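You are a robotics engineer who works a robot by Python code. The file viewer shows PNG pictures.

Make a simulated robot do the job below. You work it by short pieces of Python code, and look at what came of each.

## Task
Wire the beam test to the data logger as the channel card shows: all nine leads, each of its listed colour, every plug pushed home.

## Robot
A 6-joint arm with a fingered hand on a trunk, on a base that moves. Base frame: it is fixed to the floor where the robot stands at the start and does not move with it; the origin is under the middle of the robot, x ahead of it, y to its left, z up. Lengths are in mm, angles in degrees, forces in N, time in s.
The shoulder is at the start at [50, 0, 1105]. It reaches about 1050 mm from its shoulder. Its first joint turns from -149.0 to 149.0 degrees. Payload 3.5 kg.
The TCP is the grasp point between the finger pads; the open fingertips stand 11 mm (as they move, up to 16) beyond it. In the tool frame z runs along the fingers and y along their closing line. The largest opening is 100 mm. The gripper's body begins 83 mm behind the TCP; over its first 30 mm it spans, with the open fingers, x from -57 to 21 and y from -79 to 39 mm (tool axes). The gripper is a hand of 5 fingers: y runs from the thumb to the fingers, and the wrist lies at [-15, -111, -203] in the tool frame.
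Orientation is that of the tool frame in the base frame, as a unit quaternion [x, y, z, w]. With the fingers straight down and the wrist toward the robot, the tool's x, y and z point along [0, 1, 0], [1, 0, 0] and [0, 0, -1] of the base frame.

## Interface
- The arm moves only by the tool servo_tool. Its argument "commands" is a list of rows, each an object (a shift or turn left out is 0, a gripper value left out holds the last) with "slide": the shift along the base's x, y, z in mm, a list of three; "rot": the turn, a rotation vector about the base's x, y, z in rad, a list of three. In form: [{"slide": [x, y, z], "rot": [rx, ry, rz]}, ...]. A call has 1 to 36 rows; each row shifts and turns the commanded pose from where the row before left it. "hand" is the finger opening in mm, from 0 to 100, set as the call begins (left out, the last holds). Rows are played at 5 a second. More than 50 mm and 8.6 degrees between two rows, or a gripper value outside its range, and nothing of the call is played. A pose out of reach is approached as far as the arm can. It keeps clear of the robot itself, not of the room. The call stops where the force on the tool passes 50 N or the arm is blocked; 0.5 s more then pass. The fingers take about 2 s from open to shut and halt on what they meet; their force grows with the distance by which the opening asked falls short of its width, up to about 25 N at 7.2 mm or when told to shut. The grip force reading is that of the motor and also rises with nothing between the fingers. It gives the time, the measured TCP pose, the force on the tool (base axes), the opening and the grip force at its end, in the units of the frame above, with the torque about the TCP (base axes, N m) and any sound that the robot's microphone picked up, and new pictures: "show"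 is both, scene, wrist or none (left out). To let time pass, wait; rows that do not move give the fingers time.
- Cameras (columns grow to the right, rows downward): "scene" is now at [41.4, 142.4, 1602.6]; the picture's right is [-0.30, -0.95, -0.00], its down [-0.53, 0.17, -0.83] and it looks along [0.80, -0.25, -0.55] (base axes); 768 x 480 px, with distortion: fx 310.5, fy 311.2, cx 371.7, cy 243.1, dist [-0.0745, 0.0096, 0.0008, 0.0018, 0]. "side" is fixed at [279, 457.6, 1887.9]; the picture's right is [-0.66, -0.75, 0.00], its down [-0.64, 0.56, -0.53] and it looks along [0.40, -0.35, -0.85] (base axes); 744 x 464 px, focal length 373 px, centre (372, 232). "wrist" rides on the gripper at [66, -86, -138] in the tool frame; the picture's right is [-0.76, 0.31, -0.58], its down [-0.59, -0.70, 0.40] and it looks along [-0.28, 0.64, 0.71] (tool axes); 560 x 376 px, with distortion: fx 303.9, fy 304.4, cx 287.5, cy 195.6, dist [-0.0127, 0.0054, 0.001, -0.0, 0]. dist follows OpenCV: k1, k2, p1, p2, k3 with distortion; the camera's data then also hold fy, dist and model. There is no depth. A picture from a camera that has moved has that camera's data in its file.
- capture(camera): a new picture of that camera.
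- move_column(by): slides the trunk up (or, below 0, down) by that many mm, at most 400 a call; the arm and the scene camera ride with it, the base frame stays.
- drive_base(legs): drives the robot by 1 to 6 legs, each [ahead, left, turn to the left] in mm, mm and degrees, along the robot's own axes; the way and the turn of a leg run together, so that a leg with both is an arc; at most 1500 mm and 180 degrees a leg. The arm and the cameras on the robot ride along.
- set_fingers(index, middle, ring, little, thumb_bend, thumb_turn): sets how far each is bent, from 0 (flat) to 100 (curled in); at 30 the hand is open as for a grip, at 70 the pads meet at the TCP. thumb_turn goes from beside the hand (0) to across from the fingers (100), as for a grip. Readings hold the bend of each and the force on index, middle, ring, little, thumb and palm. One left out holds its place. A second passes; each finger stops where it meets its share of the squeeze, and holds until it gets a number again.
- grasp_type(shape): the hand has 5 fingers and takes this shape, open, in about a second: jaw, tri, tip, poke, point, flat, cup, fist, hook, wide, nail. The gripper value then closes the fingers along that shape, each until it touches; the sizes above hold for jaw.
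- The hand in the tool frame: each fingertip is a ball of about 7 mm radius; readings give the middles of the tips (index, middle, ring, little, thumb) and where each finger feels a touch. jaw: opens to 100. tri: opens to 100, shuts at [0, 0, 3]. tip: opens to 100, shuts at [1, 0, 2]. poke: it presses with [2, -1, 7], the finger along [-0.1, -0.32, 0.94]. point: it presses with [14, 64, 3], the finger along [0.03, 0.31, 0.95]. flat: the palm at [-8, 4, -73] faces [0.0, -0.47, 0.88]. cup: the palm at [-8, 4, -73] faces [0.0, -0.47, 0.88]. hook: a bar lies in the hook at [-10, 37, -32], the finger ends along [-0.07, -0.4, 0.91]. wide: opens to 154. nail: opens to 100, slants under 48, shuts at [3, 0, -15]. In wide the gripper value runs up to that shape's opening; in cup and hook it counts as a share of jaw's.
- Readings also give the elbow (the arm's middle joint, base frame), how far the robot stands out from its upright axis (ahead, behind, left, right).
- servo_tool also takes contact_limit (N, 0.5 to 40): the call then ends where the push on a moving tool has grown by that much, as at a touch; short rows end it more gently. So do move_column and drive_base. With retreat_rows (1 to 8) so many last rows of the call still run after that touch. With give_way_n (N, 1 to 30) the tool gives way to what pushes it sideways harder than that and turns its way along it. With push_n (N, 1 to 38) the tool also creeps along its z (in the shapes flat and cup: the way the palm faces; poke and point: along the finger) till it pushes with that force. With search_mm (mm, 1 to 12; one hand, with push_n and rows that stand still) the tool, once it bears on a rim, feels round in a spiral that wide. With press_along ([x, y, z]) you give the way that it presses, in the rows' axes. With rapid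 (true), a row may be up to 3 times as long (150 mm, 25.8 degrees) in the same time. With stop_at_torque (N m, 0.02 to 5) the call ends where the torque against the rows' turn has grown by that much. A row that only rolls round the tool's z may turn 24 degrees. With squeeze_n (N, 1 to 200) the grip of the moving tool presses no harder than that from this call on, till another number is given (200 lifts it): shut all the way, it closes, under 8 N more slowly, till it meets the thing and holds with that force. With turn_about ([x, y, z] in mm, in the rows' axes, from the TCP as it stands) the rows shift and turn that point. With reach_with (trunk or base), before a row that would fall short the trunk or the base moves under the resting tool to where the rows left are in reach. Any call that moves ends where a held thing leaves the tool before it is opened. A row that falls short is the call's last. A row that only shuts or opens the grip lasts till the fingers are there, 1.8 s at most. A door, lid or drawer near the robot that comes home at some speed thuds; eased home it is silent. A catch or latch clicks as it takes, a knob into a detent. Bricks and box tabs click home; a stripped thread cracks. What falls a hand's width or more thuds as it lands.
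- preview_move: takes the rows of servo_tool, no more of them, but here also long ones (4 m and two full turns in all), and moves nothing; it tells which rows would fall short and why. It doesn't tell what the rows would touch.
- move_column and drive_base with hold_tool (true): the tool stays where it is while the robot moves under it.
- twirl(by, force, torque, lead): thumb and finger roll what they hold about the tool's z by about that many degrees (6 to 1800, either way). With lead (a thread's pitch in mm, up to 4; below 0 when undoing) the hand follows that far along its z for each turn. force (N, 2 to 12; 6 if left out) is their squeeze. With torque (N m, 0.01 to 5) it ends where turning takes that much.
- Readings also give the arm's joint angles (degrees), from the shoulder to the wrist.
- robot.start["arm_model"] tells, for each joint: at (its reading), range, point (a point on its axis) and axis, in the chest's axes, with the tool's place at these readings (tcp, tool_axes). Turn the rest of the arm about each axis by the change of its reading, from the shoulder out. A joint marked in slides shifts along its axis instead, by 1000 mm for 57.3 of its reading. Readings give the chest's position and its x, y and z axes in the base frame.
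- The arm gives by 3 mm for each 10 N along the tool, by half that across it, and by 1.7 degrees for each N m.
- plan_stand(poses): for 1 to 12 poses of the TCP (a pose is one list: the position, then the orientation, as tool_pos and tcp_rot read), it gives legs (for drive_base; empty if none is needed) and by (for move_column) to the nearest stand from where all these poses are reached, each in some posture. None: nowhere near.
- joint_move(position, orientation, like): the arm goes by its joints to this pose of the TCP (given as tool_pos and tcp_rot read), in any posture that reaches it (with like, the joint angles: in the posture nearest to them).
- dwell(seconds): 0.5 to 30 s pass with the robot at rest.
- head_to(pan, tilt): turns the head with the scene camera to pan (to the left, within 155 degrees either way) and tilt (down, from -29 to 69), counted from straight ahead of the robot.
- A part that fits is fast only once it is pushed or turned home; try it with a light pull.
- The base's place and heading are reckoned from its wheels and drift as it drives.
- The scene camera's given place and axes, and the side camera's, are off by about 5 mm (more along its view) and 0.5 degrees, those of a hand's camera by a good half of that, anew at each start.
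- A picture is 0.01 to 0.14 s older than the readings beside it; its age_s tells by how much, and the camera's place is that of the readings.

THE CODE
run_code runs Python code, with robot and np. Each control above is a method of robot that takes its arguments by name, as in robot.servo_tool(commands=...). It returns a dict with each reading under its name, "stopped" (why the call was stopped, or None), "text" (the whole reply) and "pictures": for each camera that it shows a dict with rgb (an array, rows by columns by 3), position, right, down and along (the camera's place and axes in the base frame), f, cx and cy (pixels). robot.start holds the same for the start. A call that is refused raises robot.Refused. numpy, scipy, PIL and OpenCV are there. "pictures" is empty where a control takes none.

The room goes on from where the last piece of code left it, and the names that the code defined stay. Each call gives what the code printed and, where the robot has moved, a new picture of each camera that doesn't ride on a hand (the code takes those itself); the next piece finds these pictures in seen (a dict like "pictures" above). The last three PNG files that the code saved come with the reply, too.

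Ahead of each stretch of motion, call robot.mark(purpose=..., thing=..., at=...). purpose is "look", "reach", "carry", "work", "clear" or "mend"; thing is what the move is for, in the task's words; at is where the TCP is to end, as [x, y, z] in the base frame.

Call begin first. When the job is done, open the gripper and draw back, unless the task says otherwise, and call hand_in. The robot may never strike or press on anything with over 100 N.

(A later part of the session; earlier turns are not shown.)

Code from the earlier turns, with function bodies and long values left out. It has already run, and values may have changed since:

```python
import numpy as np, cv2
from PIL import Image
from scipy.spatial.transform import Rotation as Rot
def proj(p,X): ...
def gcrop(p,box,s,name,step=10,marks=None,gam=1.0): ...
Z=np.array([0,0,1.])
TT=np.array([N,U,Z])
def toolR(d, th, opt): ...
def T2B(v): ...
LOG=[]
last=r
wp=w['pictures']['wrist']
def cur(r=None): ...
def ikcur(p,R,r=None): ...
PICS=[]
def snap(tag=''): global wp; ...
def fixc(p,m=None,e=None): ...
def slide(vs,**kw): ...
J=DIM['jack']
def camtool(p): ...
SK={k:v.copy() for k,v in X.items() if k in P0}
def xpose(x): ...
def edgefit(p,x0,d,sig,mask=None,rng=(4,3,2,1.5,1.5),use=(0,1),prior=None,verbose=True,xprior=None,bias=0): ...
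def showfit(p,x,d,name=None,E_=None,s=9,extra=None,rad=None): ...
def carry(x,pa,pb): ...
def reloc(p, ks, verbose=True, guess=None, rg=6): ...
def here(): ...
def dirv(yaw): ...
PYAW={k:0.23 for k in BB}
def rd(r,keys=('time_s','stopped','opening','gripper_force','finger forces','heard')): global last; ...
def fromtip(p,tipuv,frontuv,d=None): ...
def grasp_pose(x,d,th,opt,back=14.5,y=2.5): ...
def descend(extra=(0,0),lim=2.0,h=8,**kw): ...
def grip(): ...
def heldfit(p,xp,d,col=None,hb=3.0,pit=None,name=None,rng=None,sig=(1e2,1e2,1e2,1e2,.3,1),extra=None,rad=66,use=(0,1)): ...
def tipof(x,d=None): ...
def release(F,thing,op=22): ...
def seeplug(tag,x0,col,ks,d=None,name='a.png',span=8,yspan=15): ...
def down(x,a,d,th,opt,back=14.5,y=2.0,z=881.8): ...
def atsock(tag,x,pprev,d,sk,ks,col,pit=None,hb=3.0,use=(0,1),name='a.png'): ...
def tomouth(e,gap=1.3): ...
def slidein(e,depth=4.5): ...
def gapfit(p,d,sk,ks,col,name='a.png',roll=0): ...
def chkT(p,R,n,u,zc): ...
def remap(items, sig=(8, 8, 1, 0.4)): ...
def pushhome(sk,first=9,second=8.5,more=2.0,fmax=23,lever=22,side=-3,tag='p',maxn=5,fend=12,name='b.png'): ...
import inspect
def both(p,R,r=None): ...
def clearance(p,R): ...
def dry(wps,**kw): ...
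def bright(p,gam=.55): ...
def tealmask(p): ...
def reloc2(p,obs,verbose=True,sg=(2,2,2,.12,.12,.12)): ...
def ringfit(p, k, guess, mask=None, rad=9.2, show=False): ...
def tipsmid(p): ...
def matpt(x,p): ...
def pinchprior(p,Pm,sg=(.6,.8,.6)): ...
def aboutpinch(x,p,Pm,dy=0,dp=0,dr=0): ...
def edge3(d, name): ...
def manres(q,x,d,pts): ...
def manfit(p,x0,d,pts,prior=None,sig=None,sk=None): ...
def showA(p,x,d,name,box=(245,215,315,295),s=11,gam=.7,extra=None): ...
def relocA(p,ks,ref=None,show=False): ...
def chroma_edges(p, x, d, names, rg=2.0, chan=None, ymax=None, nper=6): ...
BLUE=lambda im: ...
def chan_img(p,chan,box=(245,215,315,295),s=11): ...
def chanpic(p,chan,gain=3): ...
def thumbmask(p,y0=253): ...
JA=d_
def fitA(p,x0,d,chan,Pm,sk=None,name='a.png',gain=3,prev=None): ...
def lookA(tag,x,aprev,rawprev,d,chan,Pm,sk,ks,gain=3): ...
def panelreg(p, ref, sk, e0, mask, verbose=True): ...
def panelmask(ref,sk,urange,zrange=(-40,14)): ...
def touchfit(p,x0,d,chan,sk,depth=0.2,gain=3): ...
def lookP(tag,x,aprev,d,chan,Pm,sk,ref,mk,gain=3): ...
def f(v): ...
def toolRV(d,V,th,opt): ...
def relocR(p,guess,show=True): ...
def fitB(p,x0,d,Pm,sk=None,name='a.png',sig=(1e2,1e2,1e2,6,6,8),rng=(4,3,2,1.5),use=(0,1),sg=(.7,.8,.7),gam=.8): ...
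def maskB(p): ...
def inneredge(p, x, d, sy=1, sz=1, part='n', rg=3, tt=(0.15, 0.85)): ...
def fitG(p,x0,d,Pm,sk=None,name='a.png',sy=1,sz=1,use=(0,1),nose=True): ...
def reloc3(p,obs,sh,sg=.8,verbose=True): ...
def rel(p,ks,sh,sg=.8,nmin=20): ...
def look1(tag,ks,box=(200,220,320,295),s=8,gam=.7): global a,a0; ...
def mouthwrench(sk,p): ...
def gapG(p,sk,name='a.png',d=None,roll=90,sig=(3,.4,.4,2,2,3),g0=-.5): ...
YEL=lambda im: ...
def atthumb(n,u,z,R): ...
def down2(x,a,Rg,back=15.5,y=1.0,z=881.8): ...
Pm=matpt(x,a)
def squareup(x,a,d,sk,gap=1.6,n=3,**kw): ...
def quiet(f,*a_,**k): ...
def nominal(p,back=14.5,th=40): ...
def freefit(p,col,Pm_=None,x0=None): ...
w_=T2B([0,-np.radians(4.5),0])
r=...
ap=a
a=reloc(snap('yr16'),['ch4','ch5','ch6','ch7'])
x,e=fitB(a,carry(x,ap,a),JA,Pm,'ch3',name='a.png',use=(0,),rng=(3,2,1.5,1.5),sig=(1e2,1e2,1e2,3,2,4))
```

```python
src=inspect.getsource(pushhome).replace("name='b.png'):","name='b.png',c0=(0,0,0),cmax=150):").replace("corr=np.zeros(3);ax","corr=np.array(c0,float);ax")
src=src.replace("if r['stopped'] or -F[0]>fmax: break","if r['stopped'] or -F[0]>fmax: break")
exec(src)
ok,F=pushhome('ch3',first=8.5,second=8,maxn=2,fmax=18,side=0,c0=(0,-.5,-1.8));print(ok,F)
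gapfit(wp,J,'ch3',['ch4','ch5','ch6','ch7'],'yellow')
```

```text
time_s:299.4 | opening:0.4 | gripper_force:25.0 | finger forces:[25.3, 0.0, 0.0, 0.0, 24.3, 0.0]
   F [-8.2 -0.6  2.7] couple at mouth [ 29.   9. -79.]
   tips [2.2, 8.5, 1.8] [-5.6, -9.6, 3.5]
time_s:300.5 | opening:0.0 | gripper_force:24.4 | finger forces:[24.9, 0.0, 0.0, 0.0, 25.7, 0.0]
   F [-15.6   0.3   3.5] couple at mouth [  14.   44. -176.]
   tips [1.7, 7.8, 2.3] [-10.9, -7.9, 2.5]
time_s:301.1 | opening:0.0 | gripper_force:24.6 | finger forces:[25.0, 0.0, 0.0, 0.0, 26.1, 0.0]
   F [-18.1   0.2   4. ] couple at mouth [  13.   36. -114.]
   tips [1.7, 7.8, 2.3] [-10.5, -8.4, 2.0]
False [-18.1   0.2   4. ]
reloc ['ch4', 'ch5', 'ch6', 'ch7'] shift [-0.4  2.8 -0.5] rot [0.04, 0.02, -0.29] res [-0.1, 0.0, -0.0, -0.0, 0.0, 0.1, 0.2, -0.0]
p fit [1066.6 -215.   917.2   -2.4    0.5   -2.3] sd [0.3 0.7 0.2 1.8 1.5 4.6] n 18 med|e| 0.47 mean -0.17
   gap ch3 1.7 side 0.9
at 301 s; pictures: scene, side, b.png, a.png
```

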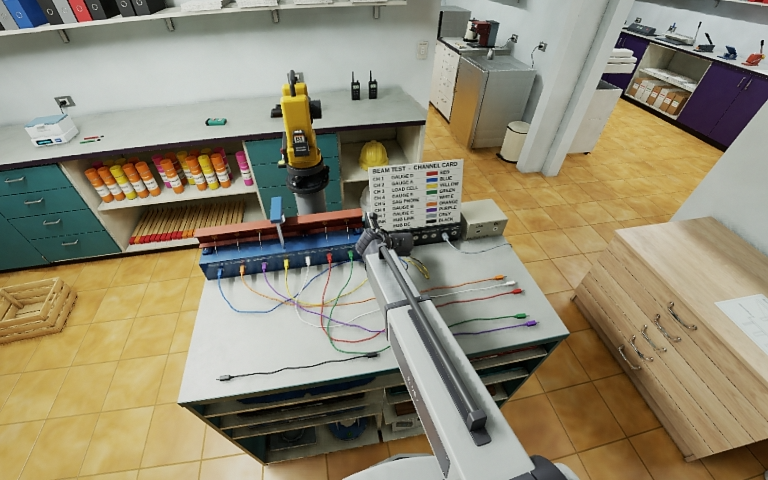

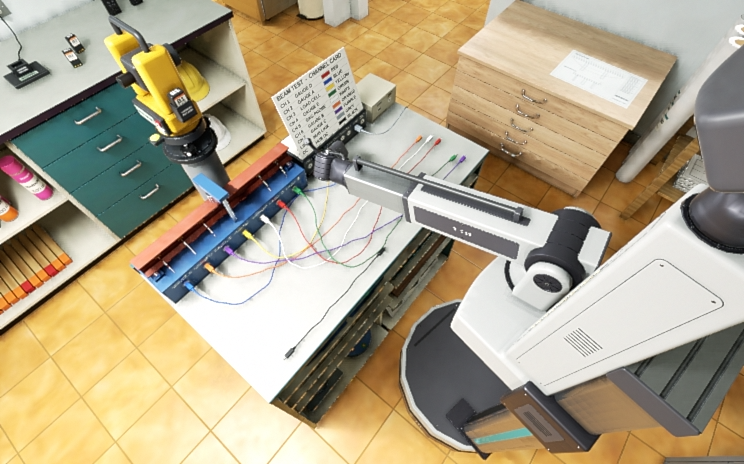

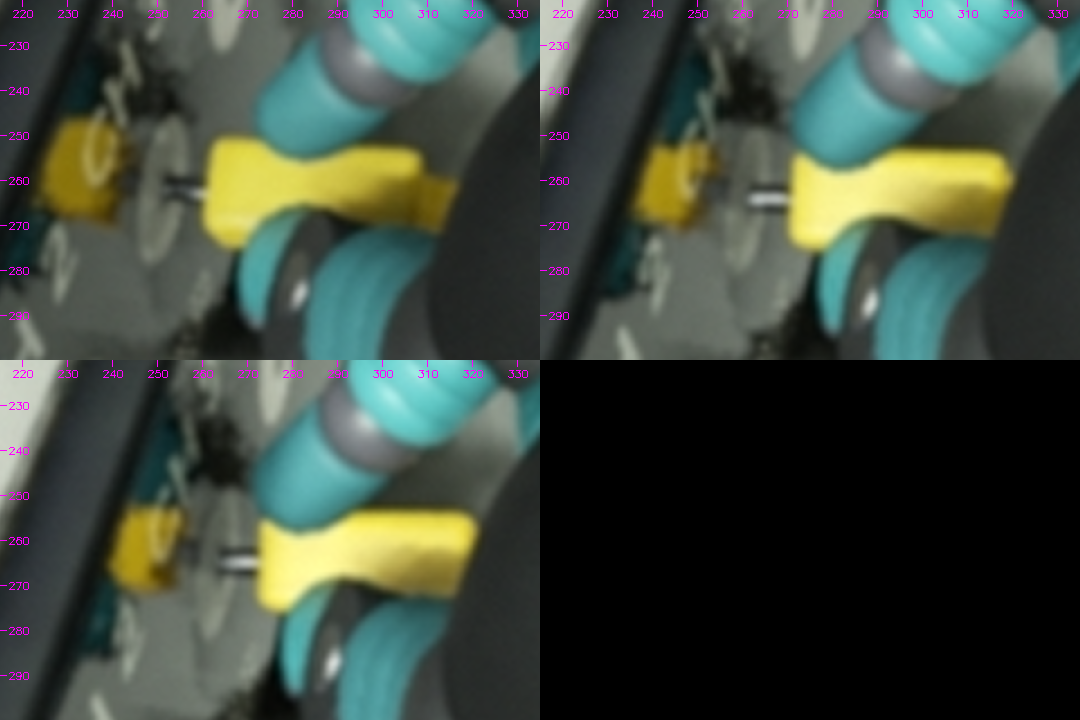

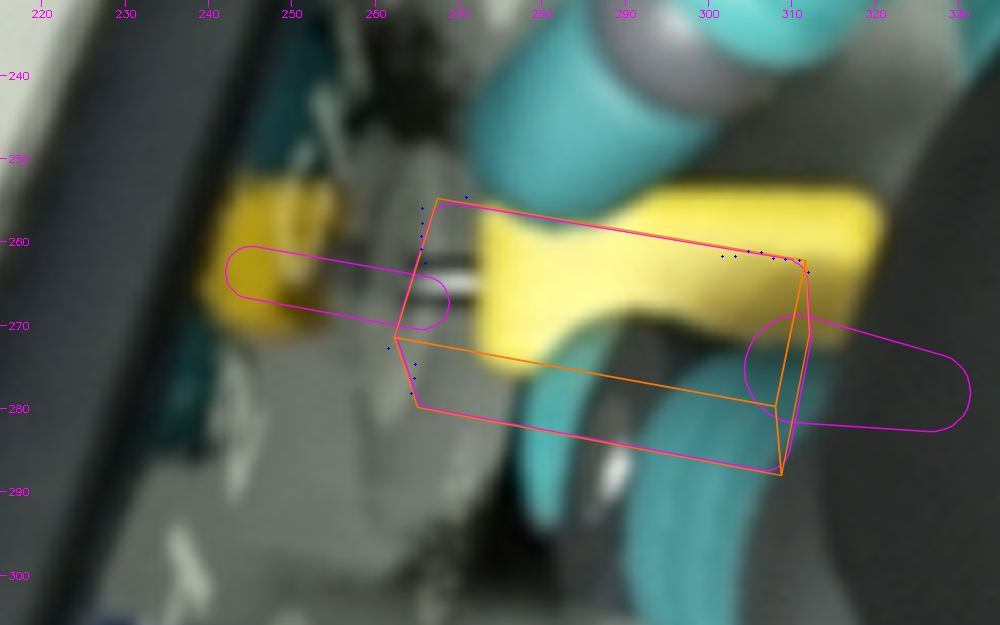

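```python
import inspect
print([ (p['tag']) for p in PICS[-15:]])
print(a.get('sh'))
a0=snap('y_now')
from PIL import Image
Image.fromarray(a0['rgb']).resize((1120,752),Image.LANCZOS).save('w.png')
```

```text
['yr5', 'yr6', 'yr7', 'yr8', 'yr9', 'yr10', 'yr11', 'yr12', 'yr13', 'yr14', 'yr15', 'yr16', 'p', 'p', 'p']
None
at 301 s; pictures: w.png
```

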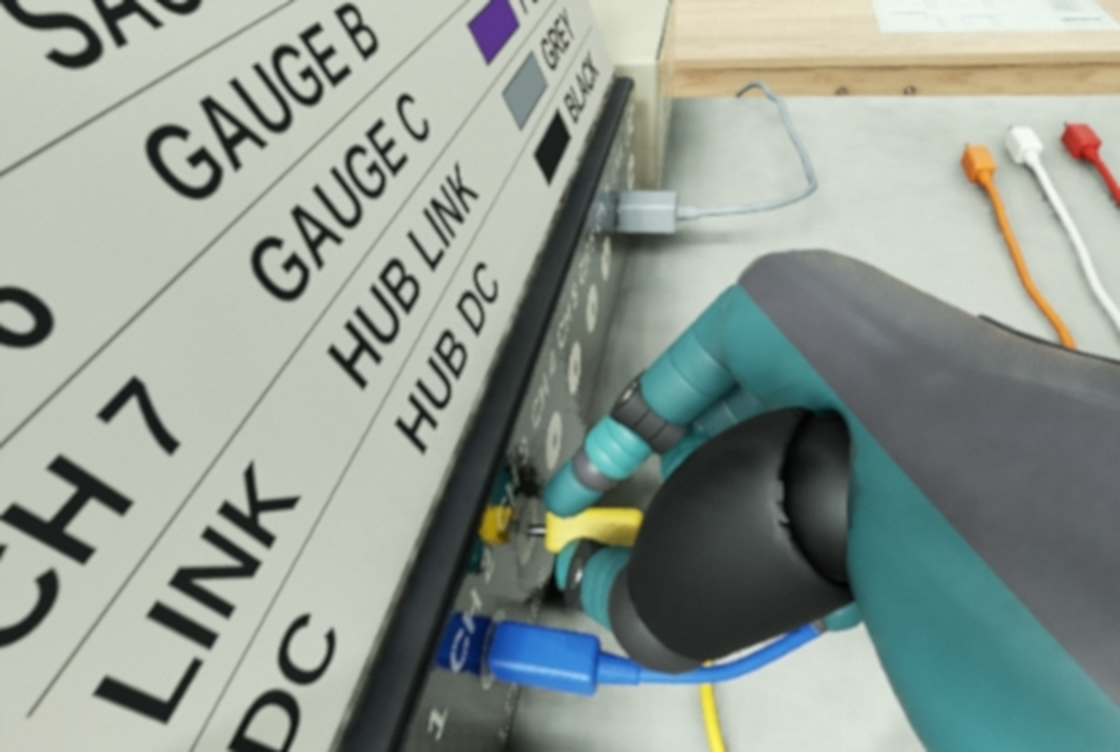

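```python
for r in LOG[-12:]:
    print(round(r['time_s'],1),np.round(TT@np.array(r['tool_pos']),1),np.round(TT@np.array(r['force']),1),r['opening'],r['fingertips'][0],r['fingertips'][4],r['finger forces'][0],r['finger forces'][4])
print([(p['tag'],p.get('sh')) for p in PICS[-8:]])
a=rel(a0,['ch4','ch5','ch6'],[0,3,0.5])
gcrop(bright(a,.7),(220,200,360,360),7,'z.png',marks=proj(fixc(a),[SK[k] for k in SK]))
tp,tR=camtool(a);print(TT@tp,np.round(TT@tR,3))
for i in (0,4): print(TT@(tp+tR@np.array(last['fingertips'][i])))
```

```text
288.2 [1029.4 -216.1  921.4] [-0.8  0.  -0.5] 5.5 [0.4, 10.6, 3.5] [-2.2, -11.3, 2.7] 6.4 6.4
289.3 [1037.7 -217.8  919.6] [ 0.5  0.1 -0.4] 5.1 [0.4, 10.6, 3.5] [-1.2, -10.8, 3.0] 6.5 6.4
290.6 [1039.8 -217.3  920.5] [-0.9 -0.   1.1] 5.2 [1.8, 11.0, 3.3] [-2.7, -10.2, 3.3] 7.2 7.3
292.1 [1040.3 -218.1  920.7] [ 0.2  1.1 -0.2] 2.3 [2.5, 9.0, 2.0] [-2.4, -11.0, 3.2] 8.3 8.3
292.8 [1037.7 -220.3  922. ] [ 1.   0.  -0.3] 2.3 [1.7, 10.5, 2.0] [-2.4, -11.0, 3.2] 7.2 7.2
294.0 [1039.4 -219.7  921.6] [-1.3 -0.7  0.8] 2.3 [1.7, 10.5, 2.0] [-2.4, -11.0, 3.2] 7.3 7.3
295.9 [1041.3 -221.1  919.3] [-1.1  0.1  0.9] 6.5 [2.1, 11.2, 3.3] [-2.2, -9.4, 3.6] 8.5 8.8
297.1 [1037.7 -218.5  922.8] [-0.7  1.   0. ] 2.5 [0.5, 9.6, 2.2] [-2.4, -9.2, 3.1] 11.6 11.6
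298.2 [1044.3 -218.7  922.7] [-1.7  0.3 -0.5] 2.5 [0.5, 9.6, 2.2] [-3.1, -10.4, 2.8] 11.6 12.2
299.4 [1050.3 -220.2  923.1] [-8.2 -0.6  2.7] 0.4 [2.2, 8.5, 1.8] [-5.6, -9.6, 3.5] 25.3 24.3
300.5 [1055.7 -220.8  923.2] [-15.6   0.3   3.5] 0.0 [1.7, 7.8, 2.3] [-10.9, -7.9, 2.5] 24.9 25.7
301.1 [1056.  -218.7  924.6] [-18.1   0.2   4. ] 0.0 [1.7, 7.8, 2.3] [-10.5, -8.4, 2.0] 25.0 26.1
[('yr13', None), ('yr14', None), ('yr15', None), ('yr16', None), ('p', None), ('p', None), ('p', None), ('y_now', None)]
reloc ['ch4', 'ch5', 'ch6'] shift [-0.9  3.  -0. ] rot [0.05, 0.05, -0.12] res [-0.2, -0.1, 0.0, -0.0, 0.2, 0.2]
[1055.6 -216.7  924.8] [[ 0.7 -0.1  0.7]
 [-0.1 -1.  -0.1]
 [ 0.7 -0.  -0.7]]
[1057.5 -224.8  924.2]
[1050.3 -207.5  916.4]
at 301 s; pictures: z.png
```

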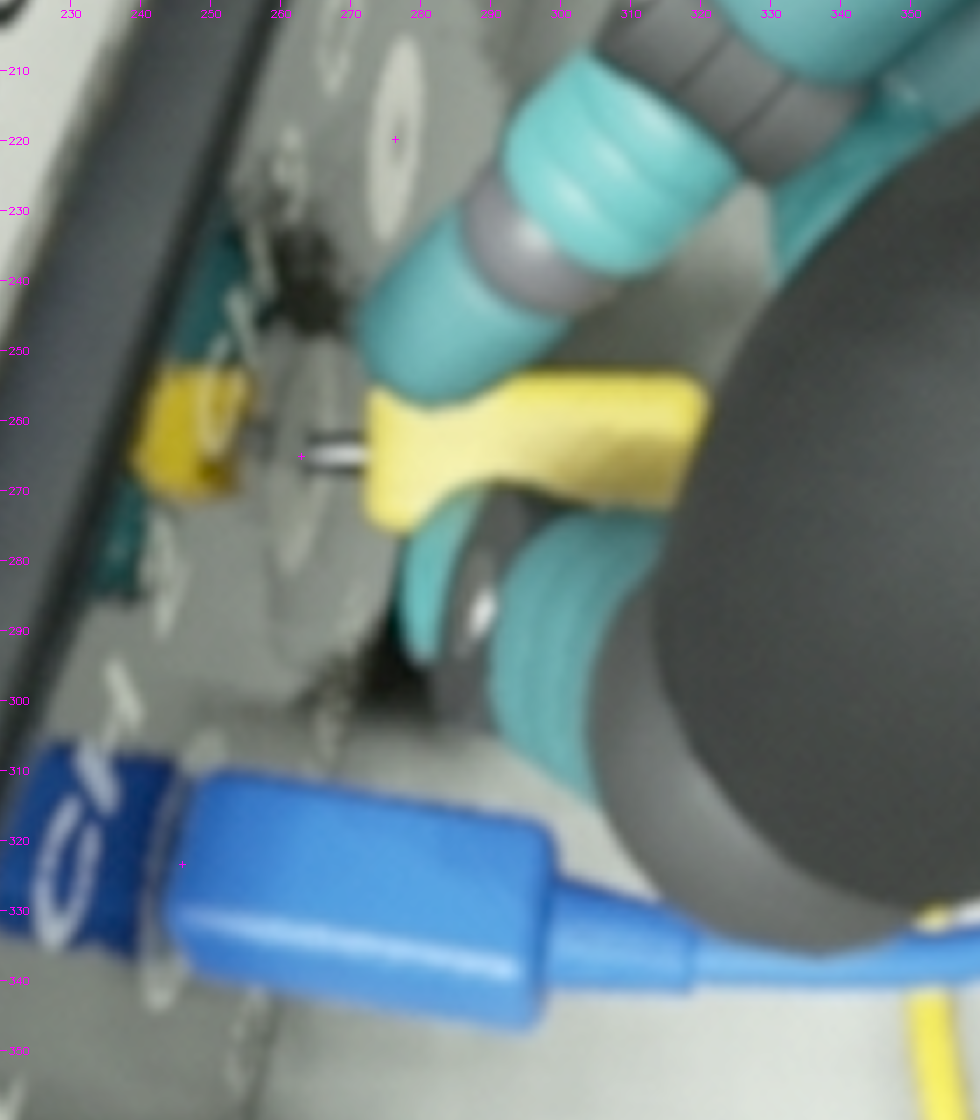

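```python
Rp=toolR(dirv(PYAW['ch3']),55,'B')
tm=np.array([-.5,-.3,2.6])
pp=SK['ch3']-dirv(PYAW['ch3'])*(5+26.6+9)+Z*.3-Rp@tm
print(TT@pp,clearance(pp,Rp),ikcur(pp,Rp))
tp,tR=camtool(a)
# unloaded pose: about 6 mm further in than now
w_=Rot.from_matrix(Rp@tR.T).as_rotvec();dd=TT@(pp-tp)-np.array([5.5,0,-.6]);print(dd,np.degrees(TT@w_))
rest=dd-np.array([-9,0,0])
rows=[{'slide':[float(v) for v in T2B([-5,0,0])]},{'slide':[float(v) for v in T2B([-4,0,0])]}]
for i,j in((.25,.2),(.35,.3),(.25,.3),(.15,.2)):
    rows.append({'slide':[float(v) for v in T2B(rest*np.array([i,j,j]))],'rot':[float(v) for v in w_*j]})
robot.mark(purpose='mend',thing='yellow plug at CH3',at=[float(v) for v in pp])
r=robot.servo_tool(commands=rows,hand=19,squeeze_n=25);rd(r);print(here(),TT@np.array(r['force']),r['fingertips'][0],r['fingertips'][4])
a0=snap('y_back');a=rel(a0,['ch4','ch5','ch6'],[-.9,3,0]);tp,tR=camtool(a);print(TT@tp)
gcrop(bright(a,.7),(200,190,360,340),6,'z.png',marks=proj(fixc(a),[SK[k] for k in SK]));
```

```text
[1025.8 -215.8  919.4] (25.8, 'table', 6) (np.float64(16.755584069047586), array([-15.1,  72.1,   0. ,   6.5, -68.9, -44.5, 155.2]), np.float64(593.2776878326753))
[-35.3   1.   -4.8] [ -1.5 -12.3   6.1]
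time_s:302.8 | opening:22.3 | gripper_force:0.1 | finger forces:[0.1, 0.1, 0.1, 0.0, 0.0, 0.0]
[1027.7 -219.4  917.2] [ 0.9 -0.1  0.6] [-0.2, 16.7, 2.9] [-1.3, -18.3, 3.1]
reloc ['ch4', 'ch5', 'ch6'] shift [-0.5  3.2  0.2] rot [0.04, -0.01, -0.03] res [-0.1, -0.1, 0.0, 0.1, 0.1, 0.0]
[1026.6 -215.6  918.3]
at 303 s; pictures: scene, side, z.png
```

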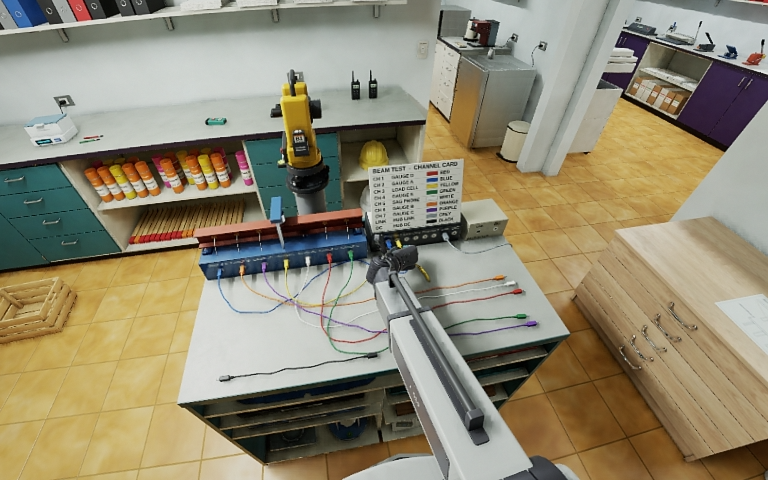

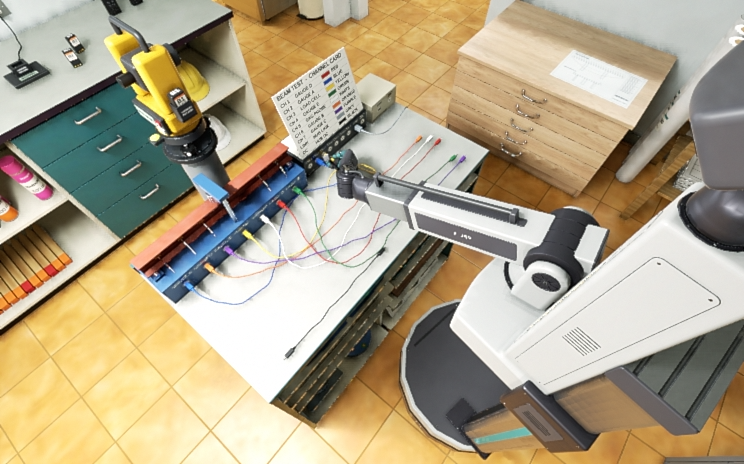

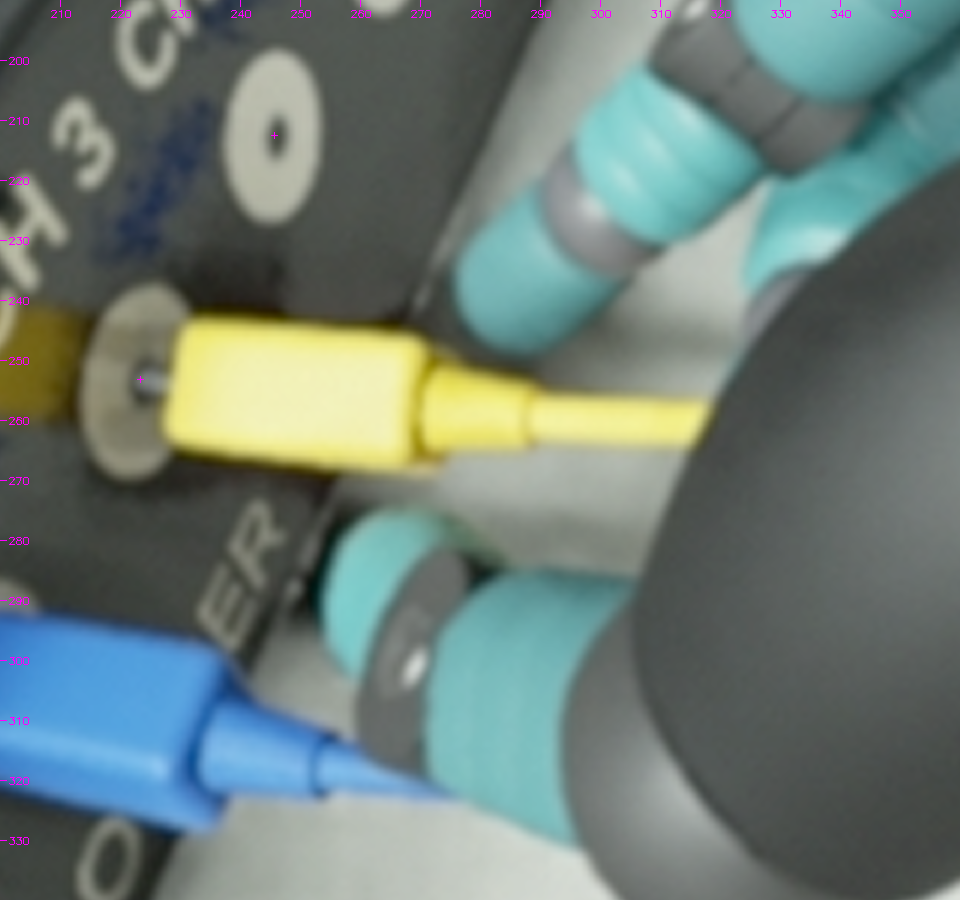

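```python
x0=np.r_[TT@SK['ch3']+[-4.5,0,0],PYAW['ch3'],0,0]
x,E_=edgefit(a,x0,JA,[1e2,.5,.4,4,2.5,15],use=(0,),rng=(3,2,1.5,1.5))
showfit(a,x,JA,'a.png',E_,rad=60)
o,R=xpose(x);print('rear',TT@(o-R[:,0]*JA['L']))
for i in (0,4): print(TT@(tp+tR@np.array(last['fingertips'][i])))
print(TT@(tp+tR@tm))
```

```text
y_back fit [1061.5 -215.5  917.    -0.2   -1.6   -9.5] sd [0.4 0.3 0.4 0.8 1.4 2.5] n 34 med|e| 0.11 mean -0.02
rear [1034.7 -215.4  917.7]
[1028.9 -232.3  916.5]
[1028.4 -197.3  915.5]
[1028.5 -215.3  916.4]
at 303 s; pictures: a.png
```

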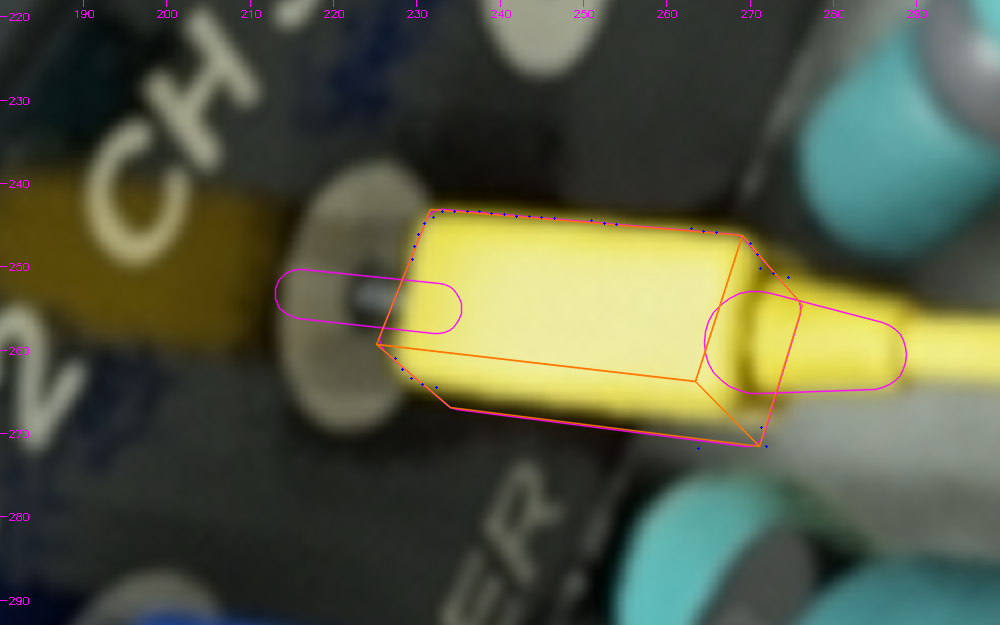

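```python
robot.mark(purpose='work',thing='push yellow plug home in CH3',at=[float(v) for v in cur()[0]+T2B([14,0,1])])
r=slide([[-1.6,-.6,1.4],[0,0,0],[0,0,0]],hand=2,squeeze_n=25)
a0=snap('y_cl');a=rel(a0,['ch4','ch5','ch6'],a['sh']);tp,tR=camtool(a);print(TT@tp,r['fingertips'][0],r['fingertips'][4],r.get('touch'))
for i in (0,4): print(TT@(tp+tR@np.array(last['fingertips'][i])))
gcrop(bright(a,.8),(200,190,360,340),6,'z.png',marks=proj(fixc(a),[SK[k] for k in SK]));
```

```text
time_s:303.9 | opening:5.9 | gripper_force:13.1 | finger forces:[0.4, 0.0, 0.0, 0.0, 0.8, 0.0]
   table [1025.7 -220.6  918.6] F [-0.9  0.3  0.2] M [-0.006, 0.021, 0.01]
reloc ['ch4', 'ch5', 'ch6'] shift [-0.3  3.2  0.4] rot [0.03, -0.01, -0.04] res [-0.1, -0.1, 0.0, -0.0, 0.1, 0.1]
[1025.  -216.4  919. ] [0.5, 9.5, 2.1] [0.3, -8.8, 3.2] [[-0.5, 4.6, 4.6], None, None, None, [1.0, -4.4, 7.7]]
[1027.  -225.9  918.2]
[1027.8 -207.6  917.4]
at 304 s; pictures: scene, side, z.png
```

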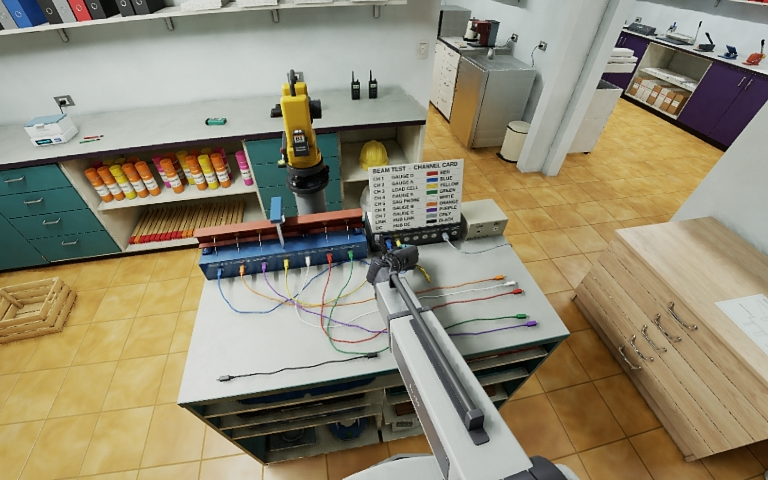

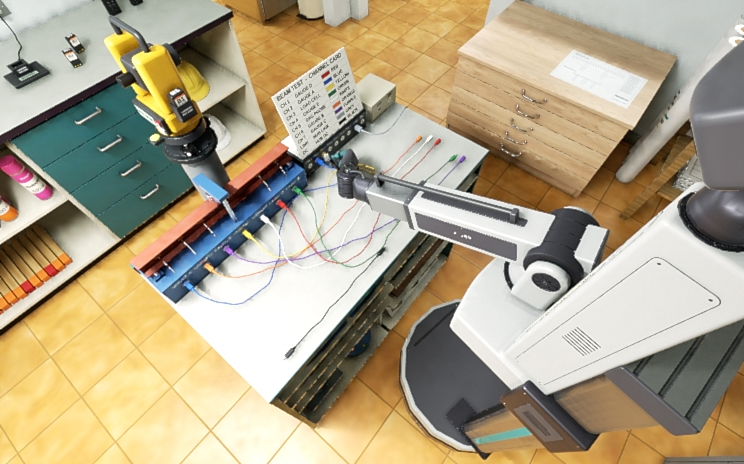

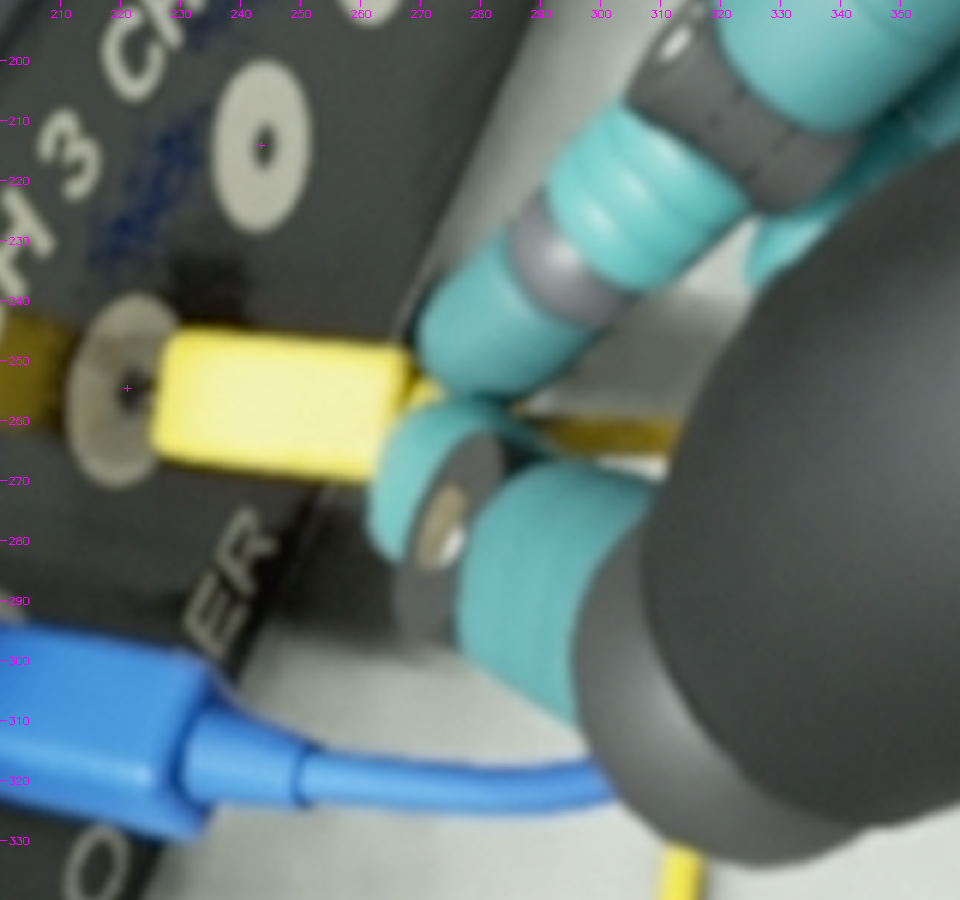

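```python
def fw(sk,p):
    r=p['r'];print('   tips',r['fingertips'][0],r['fingertips'][4],r['finger forces'][0],r['finger forces'][4],r.get('touch'))
r=slide([[2.5,.2,0],[2.5,.2,0],[2,0,0]])
a0=snap('y_p1');a=rel(a0,['ch4','ch5','ch6'],a['sh']);F,C=mouthwrench('ch3',a)
gcrop(bright(a,.8),(200,190,360,340),6,'z.png',marks=proj(fixc(a),[SK[k] for k in SK]));
```

```text
time_s:306.0 | opening:1.5 | gripper_force:0.0 | finger forces:[0.7, 0.0, 0.1, 0.0, 7.5, 0.0]
   table [1029.8 -219.3  920.8] F [-8.2  1.1  2.3] M [-0.009, 0.063, 0.06]
reloc ['ch4', 'ch5', 'ch6'] shift [0.2 3.7 0.8] rot [0.04, -0.02, -0.02] res [-0.2, -0.0, 0.0, -0.0, 0.2, 0.0]
   F [-8.2  1.1  2.3] r [39.5 -0.  -3.3] couple [-12. 127.  16.] tips [2.6, 9.2, 1.8] [-1.6, -9.8, 3.9] 0.7 7.5 [[1.5, 5.1, 7.4], None, None, None, [-1.6, -7.9, 8.5]]
at 306 s; pictures: scene, side, z.png
```

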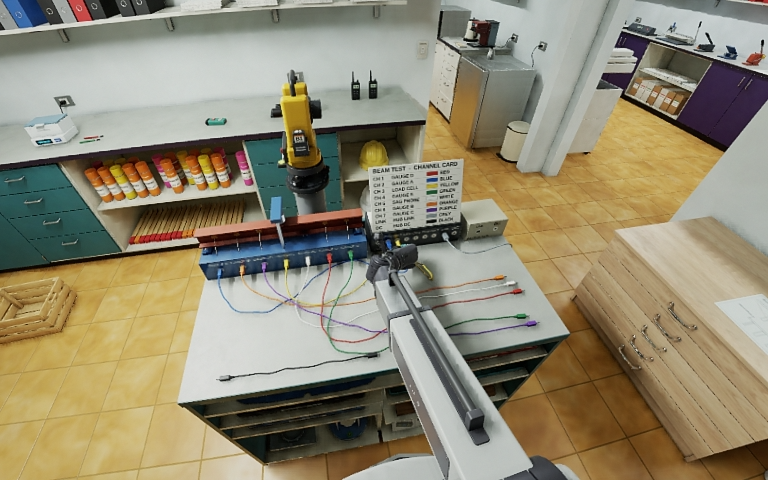

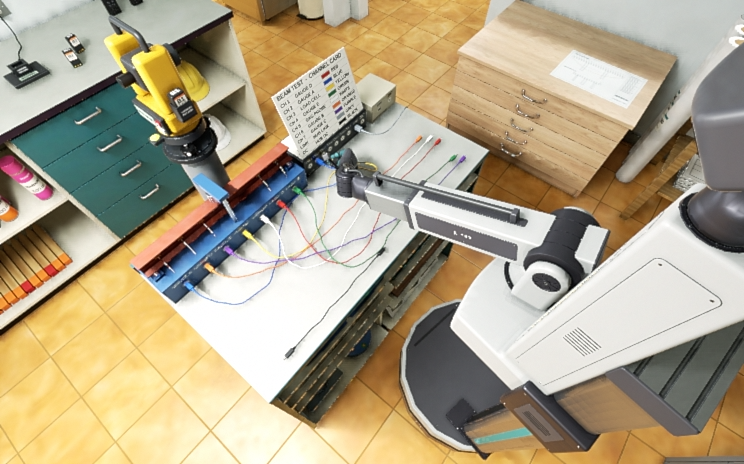

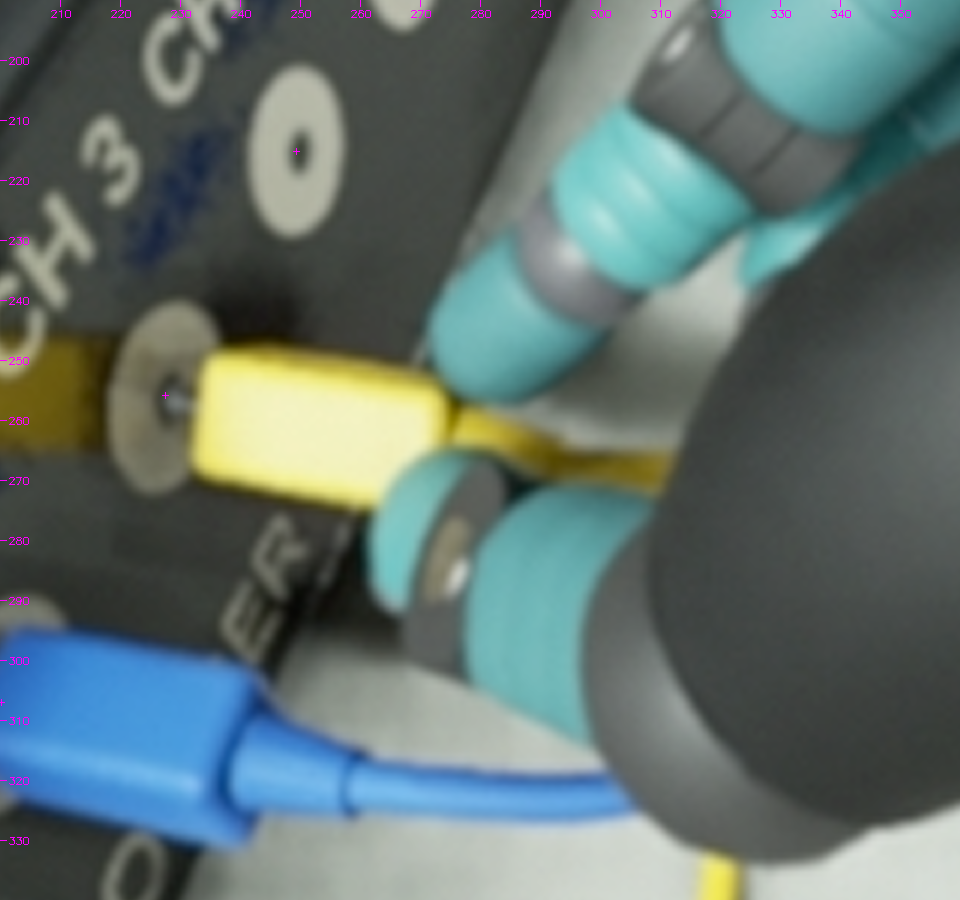

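```python
r=slide([[-3.5,-.8,0],[-1,-2.6,.4],[3,0,0],[3,0,.3],[2.5,0,.3]])
a0=snap('y_p2');a=rel(a0,['ch4','ch5','ch6'],a['sh']);F,C=mouthwrench('ch3',a)
gcrop(bright(a,.8),(200,190,360,340),6,'z.png',marks=proj(fixc(a),[SK[k] for k in SK]));
```

```text
time_s:307.5 | opening:8.0 | gripper_force:0.1 | finger forces:[0.1, 0.1, 0.0, 0.0, 5.0, 0.0]
   table [1034.9 -221.4  920.4] F [-2.   2.6  3.6] M [0.048, 0.042, 0.0]
reloc ['ch4', 'ch5', 'ch6'] shift [-0.7  2.4  0.6] rot [-0.0, 0.04, -0.09] res [-0.0, -0.1, 0.0, 0.0, 0.1, 0.1]
   F [-2.   2.6  3.6] r [33.9  1.6 -4.6] couple [ 31. 155. -91.] tips [2.6, 9.2, 1.8] [2.2, -7.6, 3.5] 0.1 5.0 [None, None, None, None, [-0.1, -5.0, 6.8]]
at 308 s; pictures: scene, side, z.png
```

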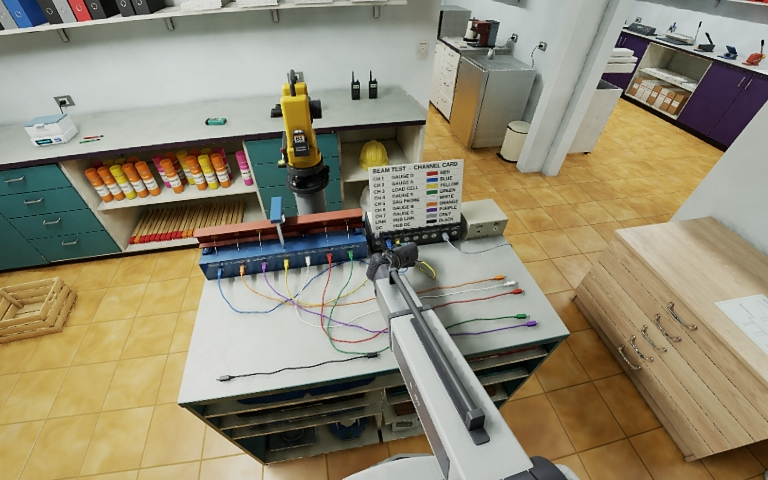

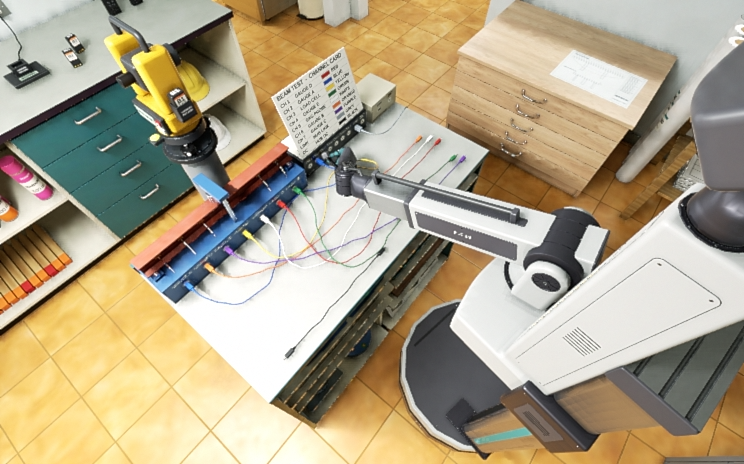

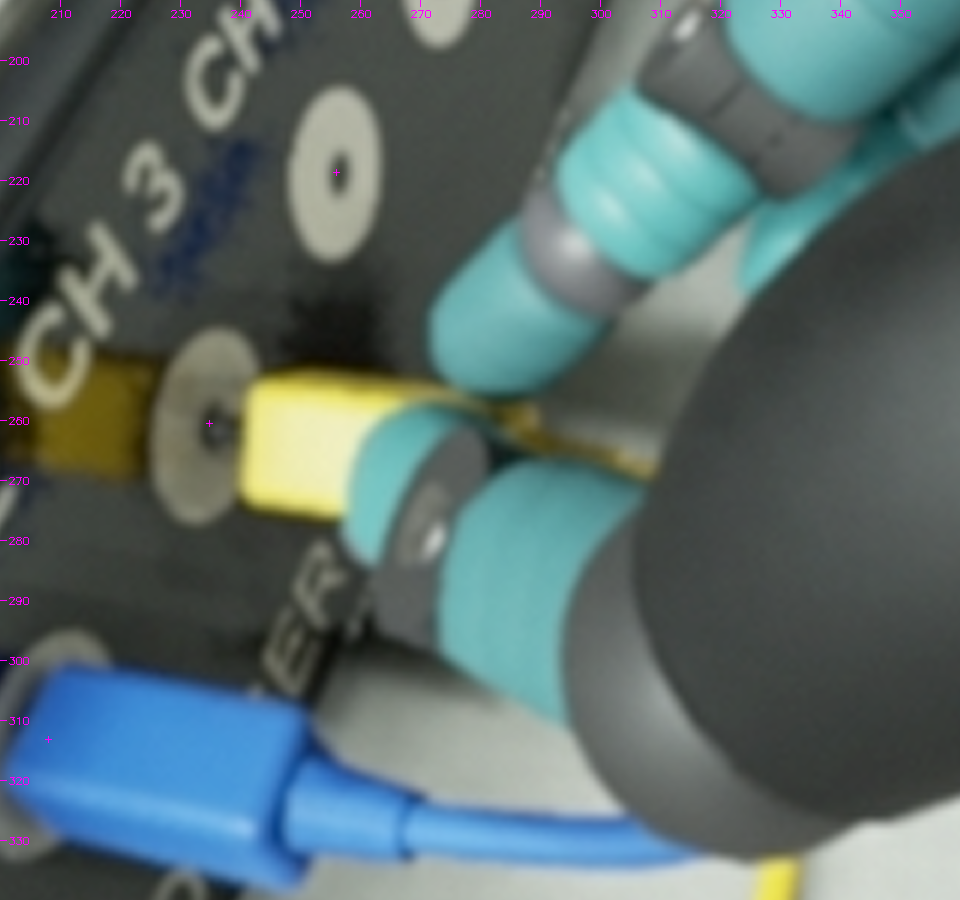

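```python
tp,tR=camtool(a)
Rp=toolR(dirv(PYAW['ch3']),53,'B')
pp=SK['ch3']-dirv(PYAW['ch3'])*(6+19.5)-Z*.6-Rp@np.array([-.5,-.5,3.0])
print(TT@pp,TT@tp,clearance(pp,Rp))
dd=TT@(pp-tp)+np.array([-.5,1.0,.6]);w_=Rot.from_matrix(Rp@tR.T).as_rotvec();print(dd,np.degrees(TT@w_))
rows=[{'slide':[float(v) for v in T2B(dd*np.array(k))],'rot':[float(v) for v in w_/4]} for k in ([0,.5,0],[.2,.5,.2],[.4,0,.4],[.4,0,.4])]
robot.mark(purpose='mend',thing='grip yellow plug anew at CH3',at=[float(v) for v in pp])
r=robot.servo_tool(commands=rows,hand=17);rd(r);print(here(),TT@np.array(r['force']),r['fingertips'][0],r['fingertips'][4])
a0=snap('y_re');a=rel(a0,['ch4','ch5','ch6'],a['sh']);tp,tR=camtool(a);print(TT@tp)
for i in (0,4): print(TT@(tp+tR@np.array(last['fingertips'][i])))
gcrop(bright(a,1.3),(210,210,350,330),7,'z.png',marks=proj(fixc(a),[SK[k] for k in SK]));
```

```text
[1040.7 -216.1  918.8] [1034.4 -217.6  921.8] (15.5, 'log', 0)
[ 5.8  2.4 -2.4] [-0.   2.1 -0.5]
time_s:308.8 | opening:23.2 | gripper_force:12.8 | finger forces:[0.0, 0.0, 0.1, 0.0, 0.6, 0.1]
[1043.5 -219.7  918.2] [-1.   0.1  0. ] [1.7, 15.0, 3.8] [-0.1, -15.6, 3.5]
reloc ['ch4', 'ch5', 'ch6'] shift [-0.8  2.5  1.5] rot [-0.01, -0.02, -0.1] res [-0.3, -0.0, 0.0, 0.0, 0.3, -0.0]
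[1042.1 -216.6  917.8]
[1046.  -231.6  916.8]
[1045.1 -201.   915.6]
at 309 s; pictures: scene, side, z.png
```

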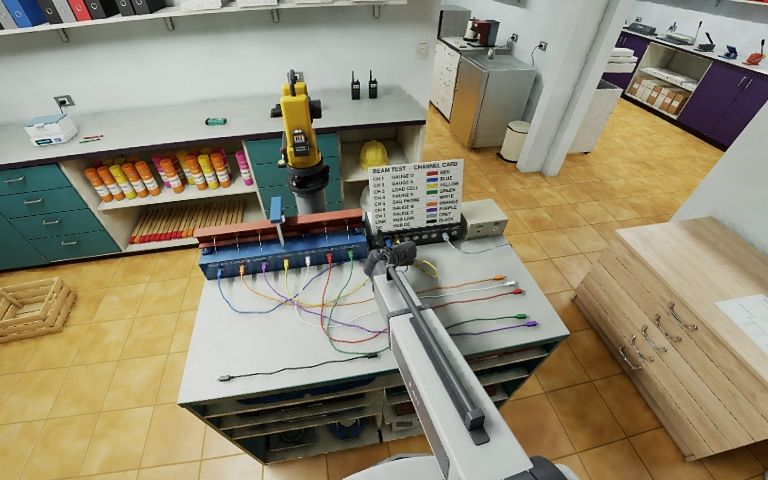

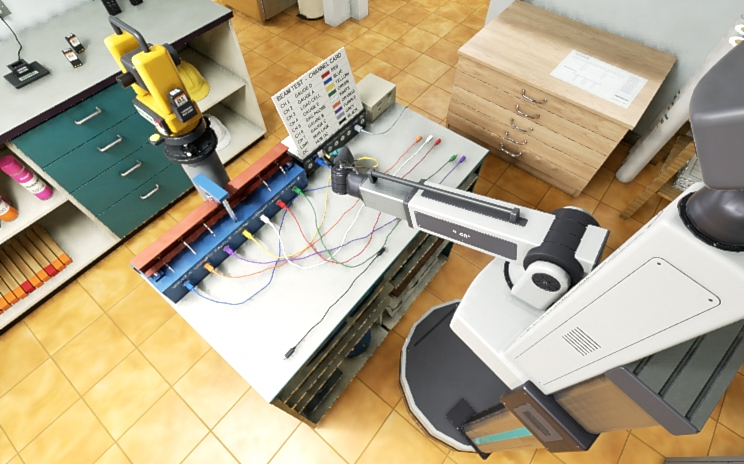

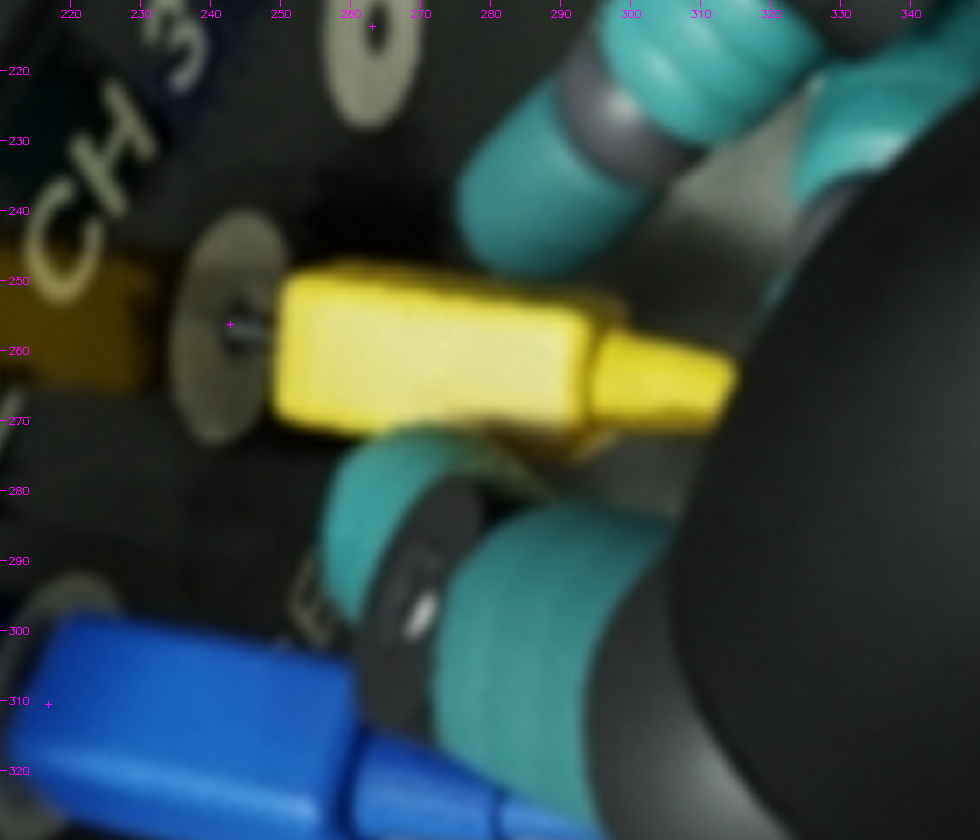

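```python
ims=[]
for r0 in (-25,-45,-60):
    x0=np.r_[TT@SK['ch3']+[-5.5,0,0],PYAW['ch3'],1,r0]
    x,E_=edgefit(a,x0,JA,[1e2,.5,.5,4,3,15],use=(0,),rng=(2.5,2,1.5,1.5))
    ims.append(showfit(bright(a,1.3),x,JA,None,E_,rad=48,s=6))
    o,R=xpose(x);print('rear',TT@(o-R[:,0]*JA['L']))
Image.fromarray(np.vstack([i[:min(j.shape[0] for j in ims),:min(j.shape[1] for j in ims)] for i in ims])).save('a.png')
v=TT@(fixc(a)['position']-SK['ch3']);print(v,np.degrees(np.arctan2(v[1],v[2])))
```

```text
y_re fit [1062.9 -215.6  916.9    0.1    2.2  -10.7] sd [0.4 0.3 0.4 1.4 2.4 1.5] n 23 med|e| 0.12 mean 0.03
rear [1036.1 -215.6  915.9]
y_re fit [1060.8 -215.7  917.1   -1.1    0.5  -48.5] sd [0.4 0.3 0.4 1.3 2.3 1.3] n 33 med|e| 0.14 mean -0.1
rear [1034.  -215.2  916.9]
y_re fit [1061.2 -215.7  916.9   -1.    -0.6  -49.3] sd [0.4 0.3 0.4 1.4 2.4 1.3] n 27 med|e| 0.14 mean -0.02
rear [1034.4 -215.3  917.2]
[-94.6  82.6 137.1] 31.069980977762924
at 309 s; pictures: a.png
```

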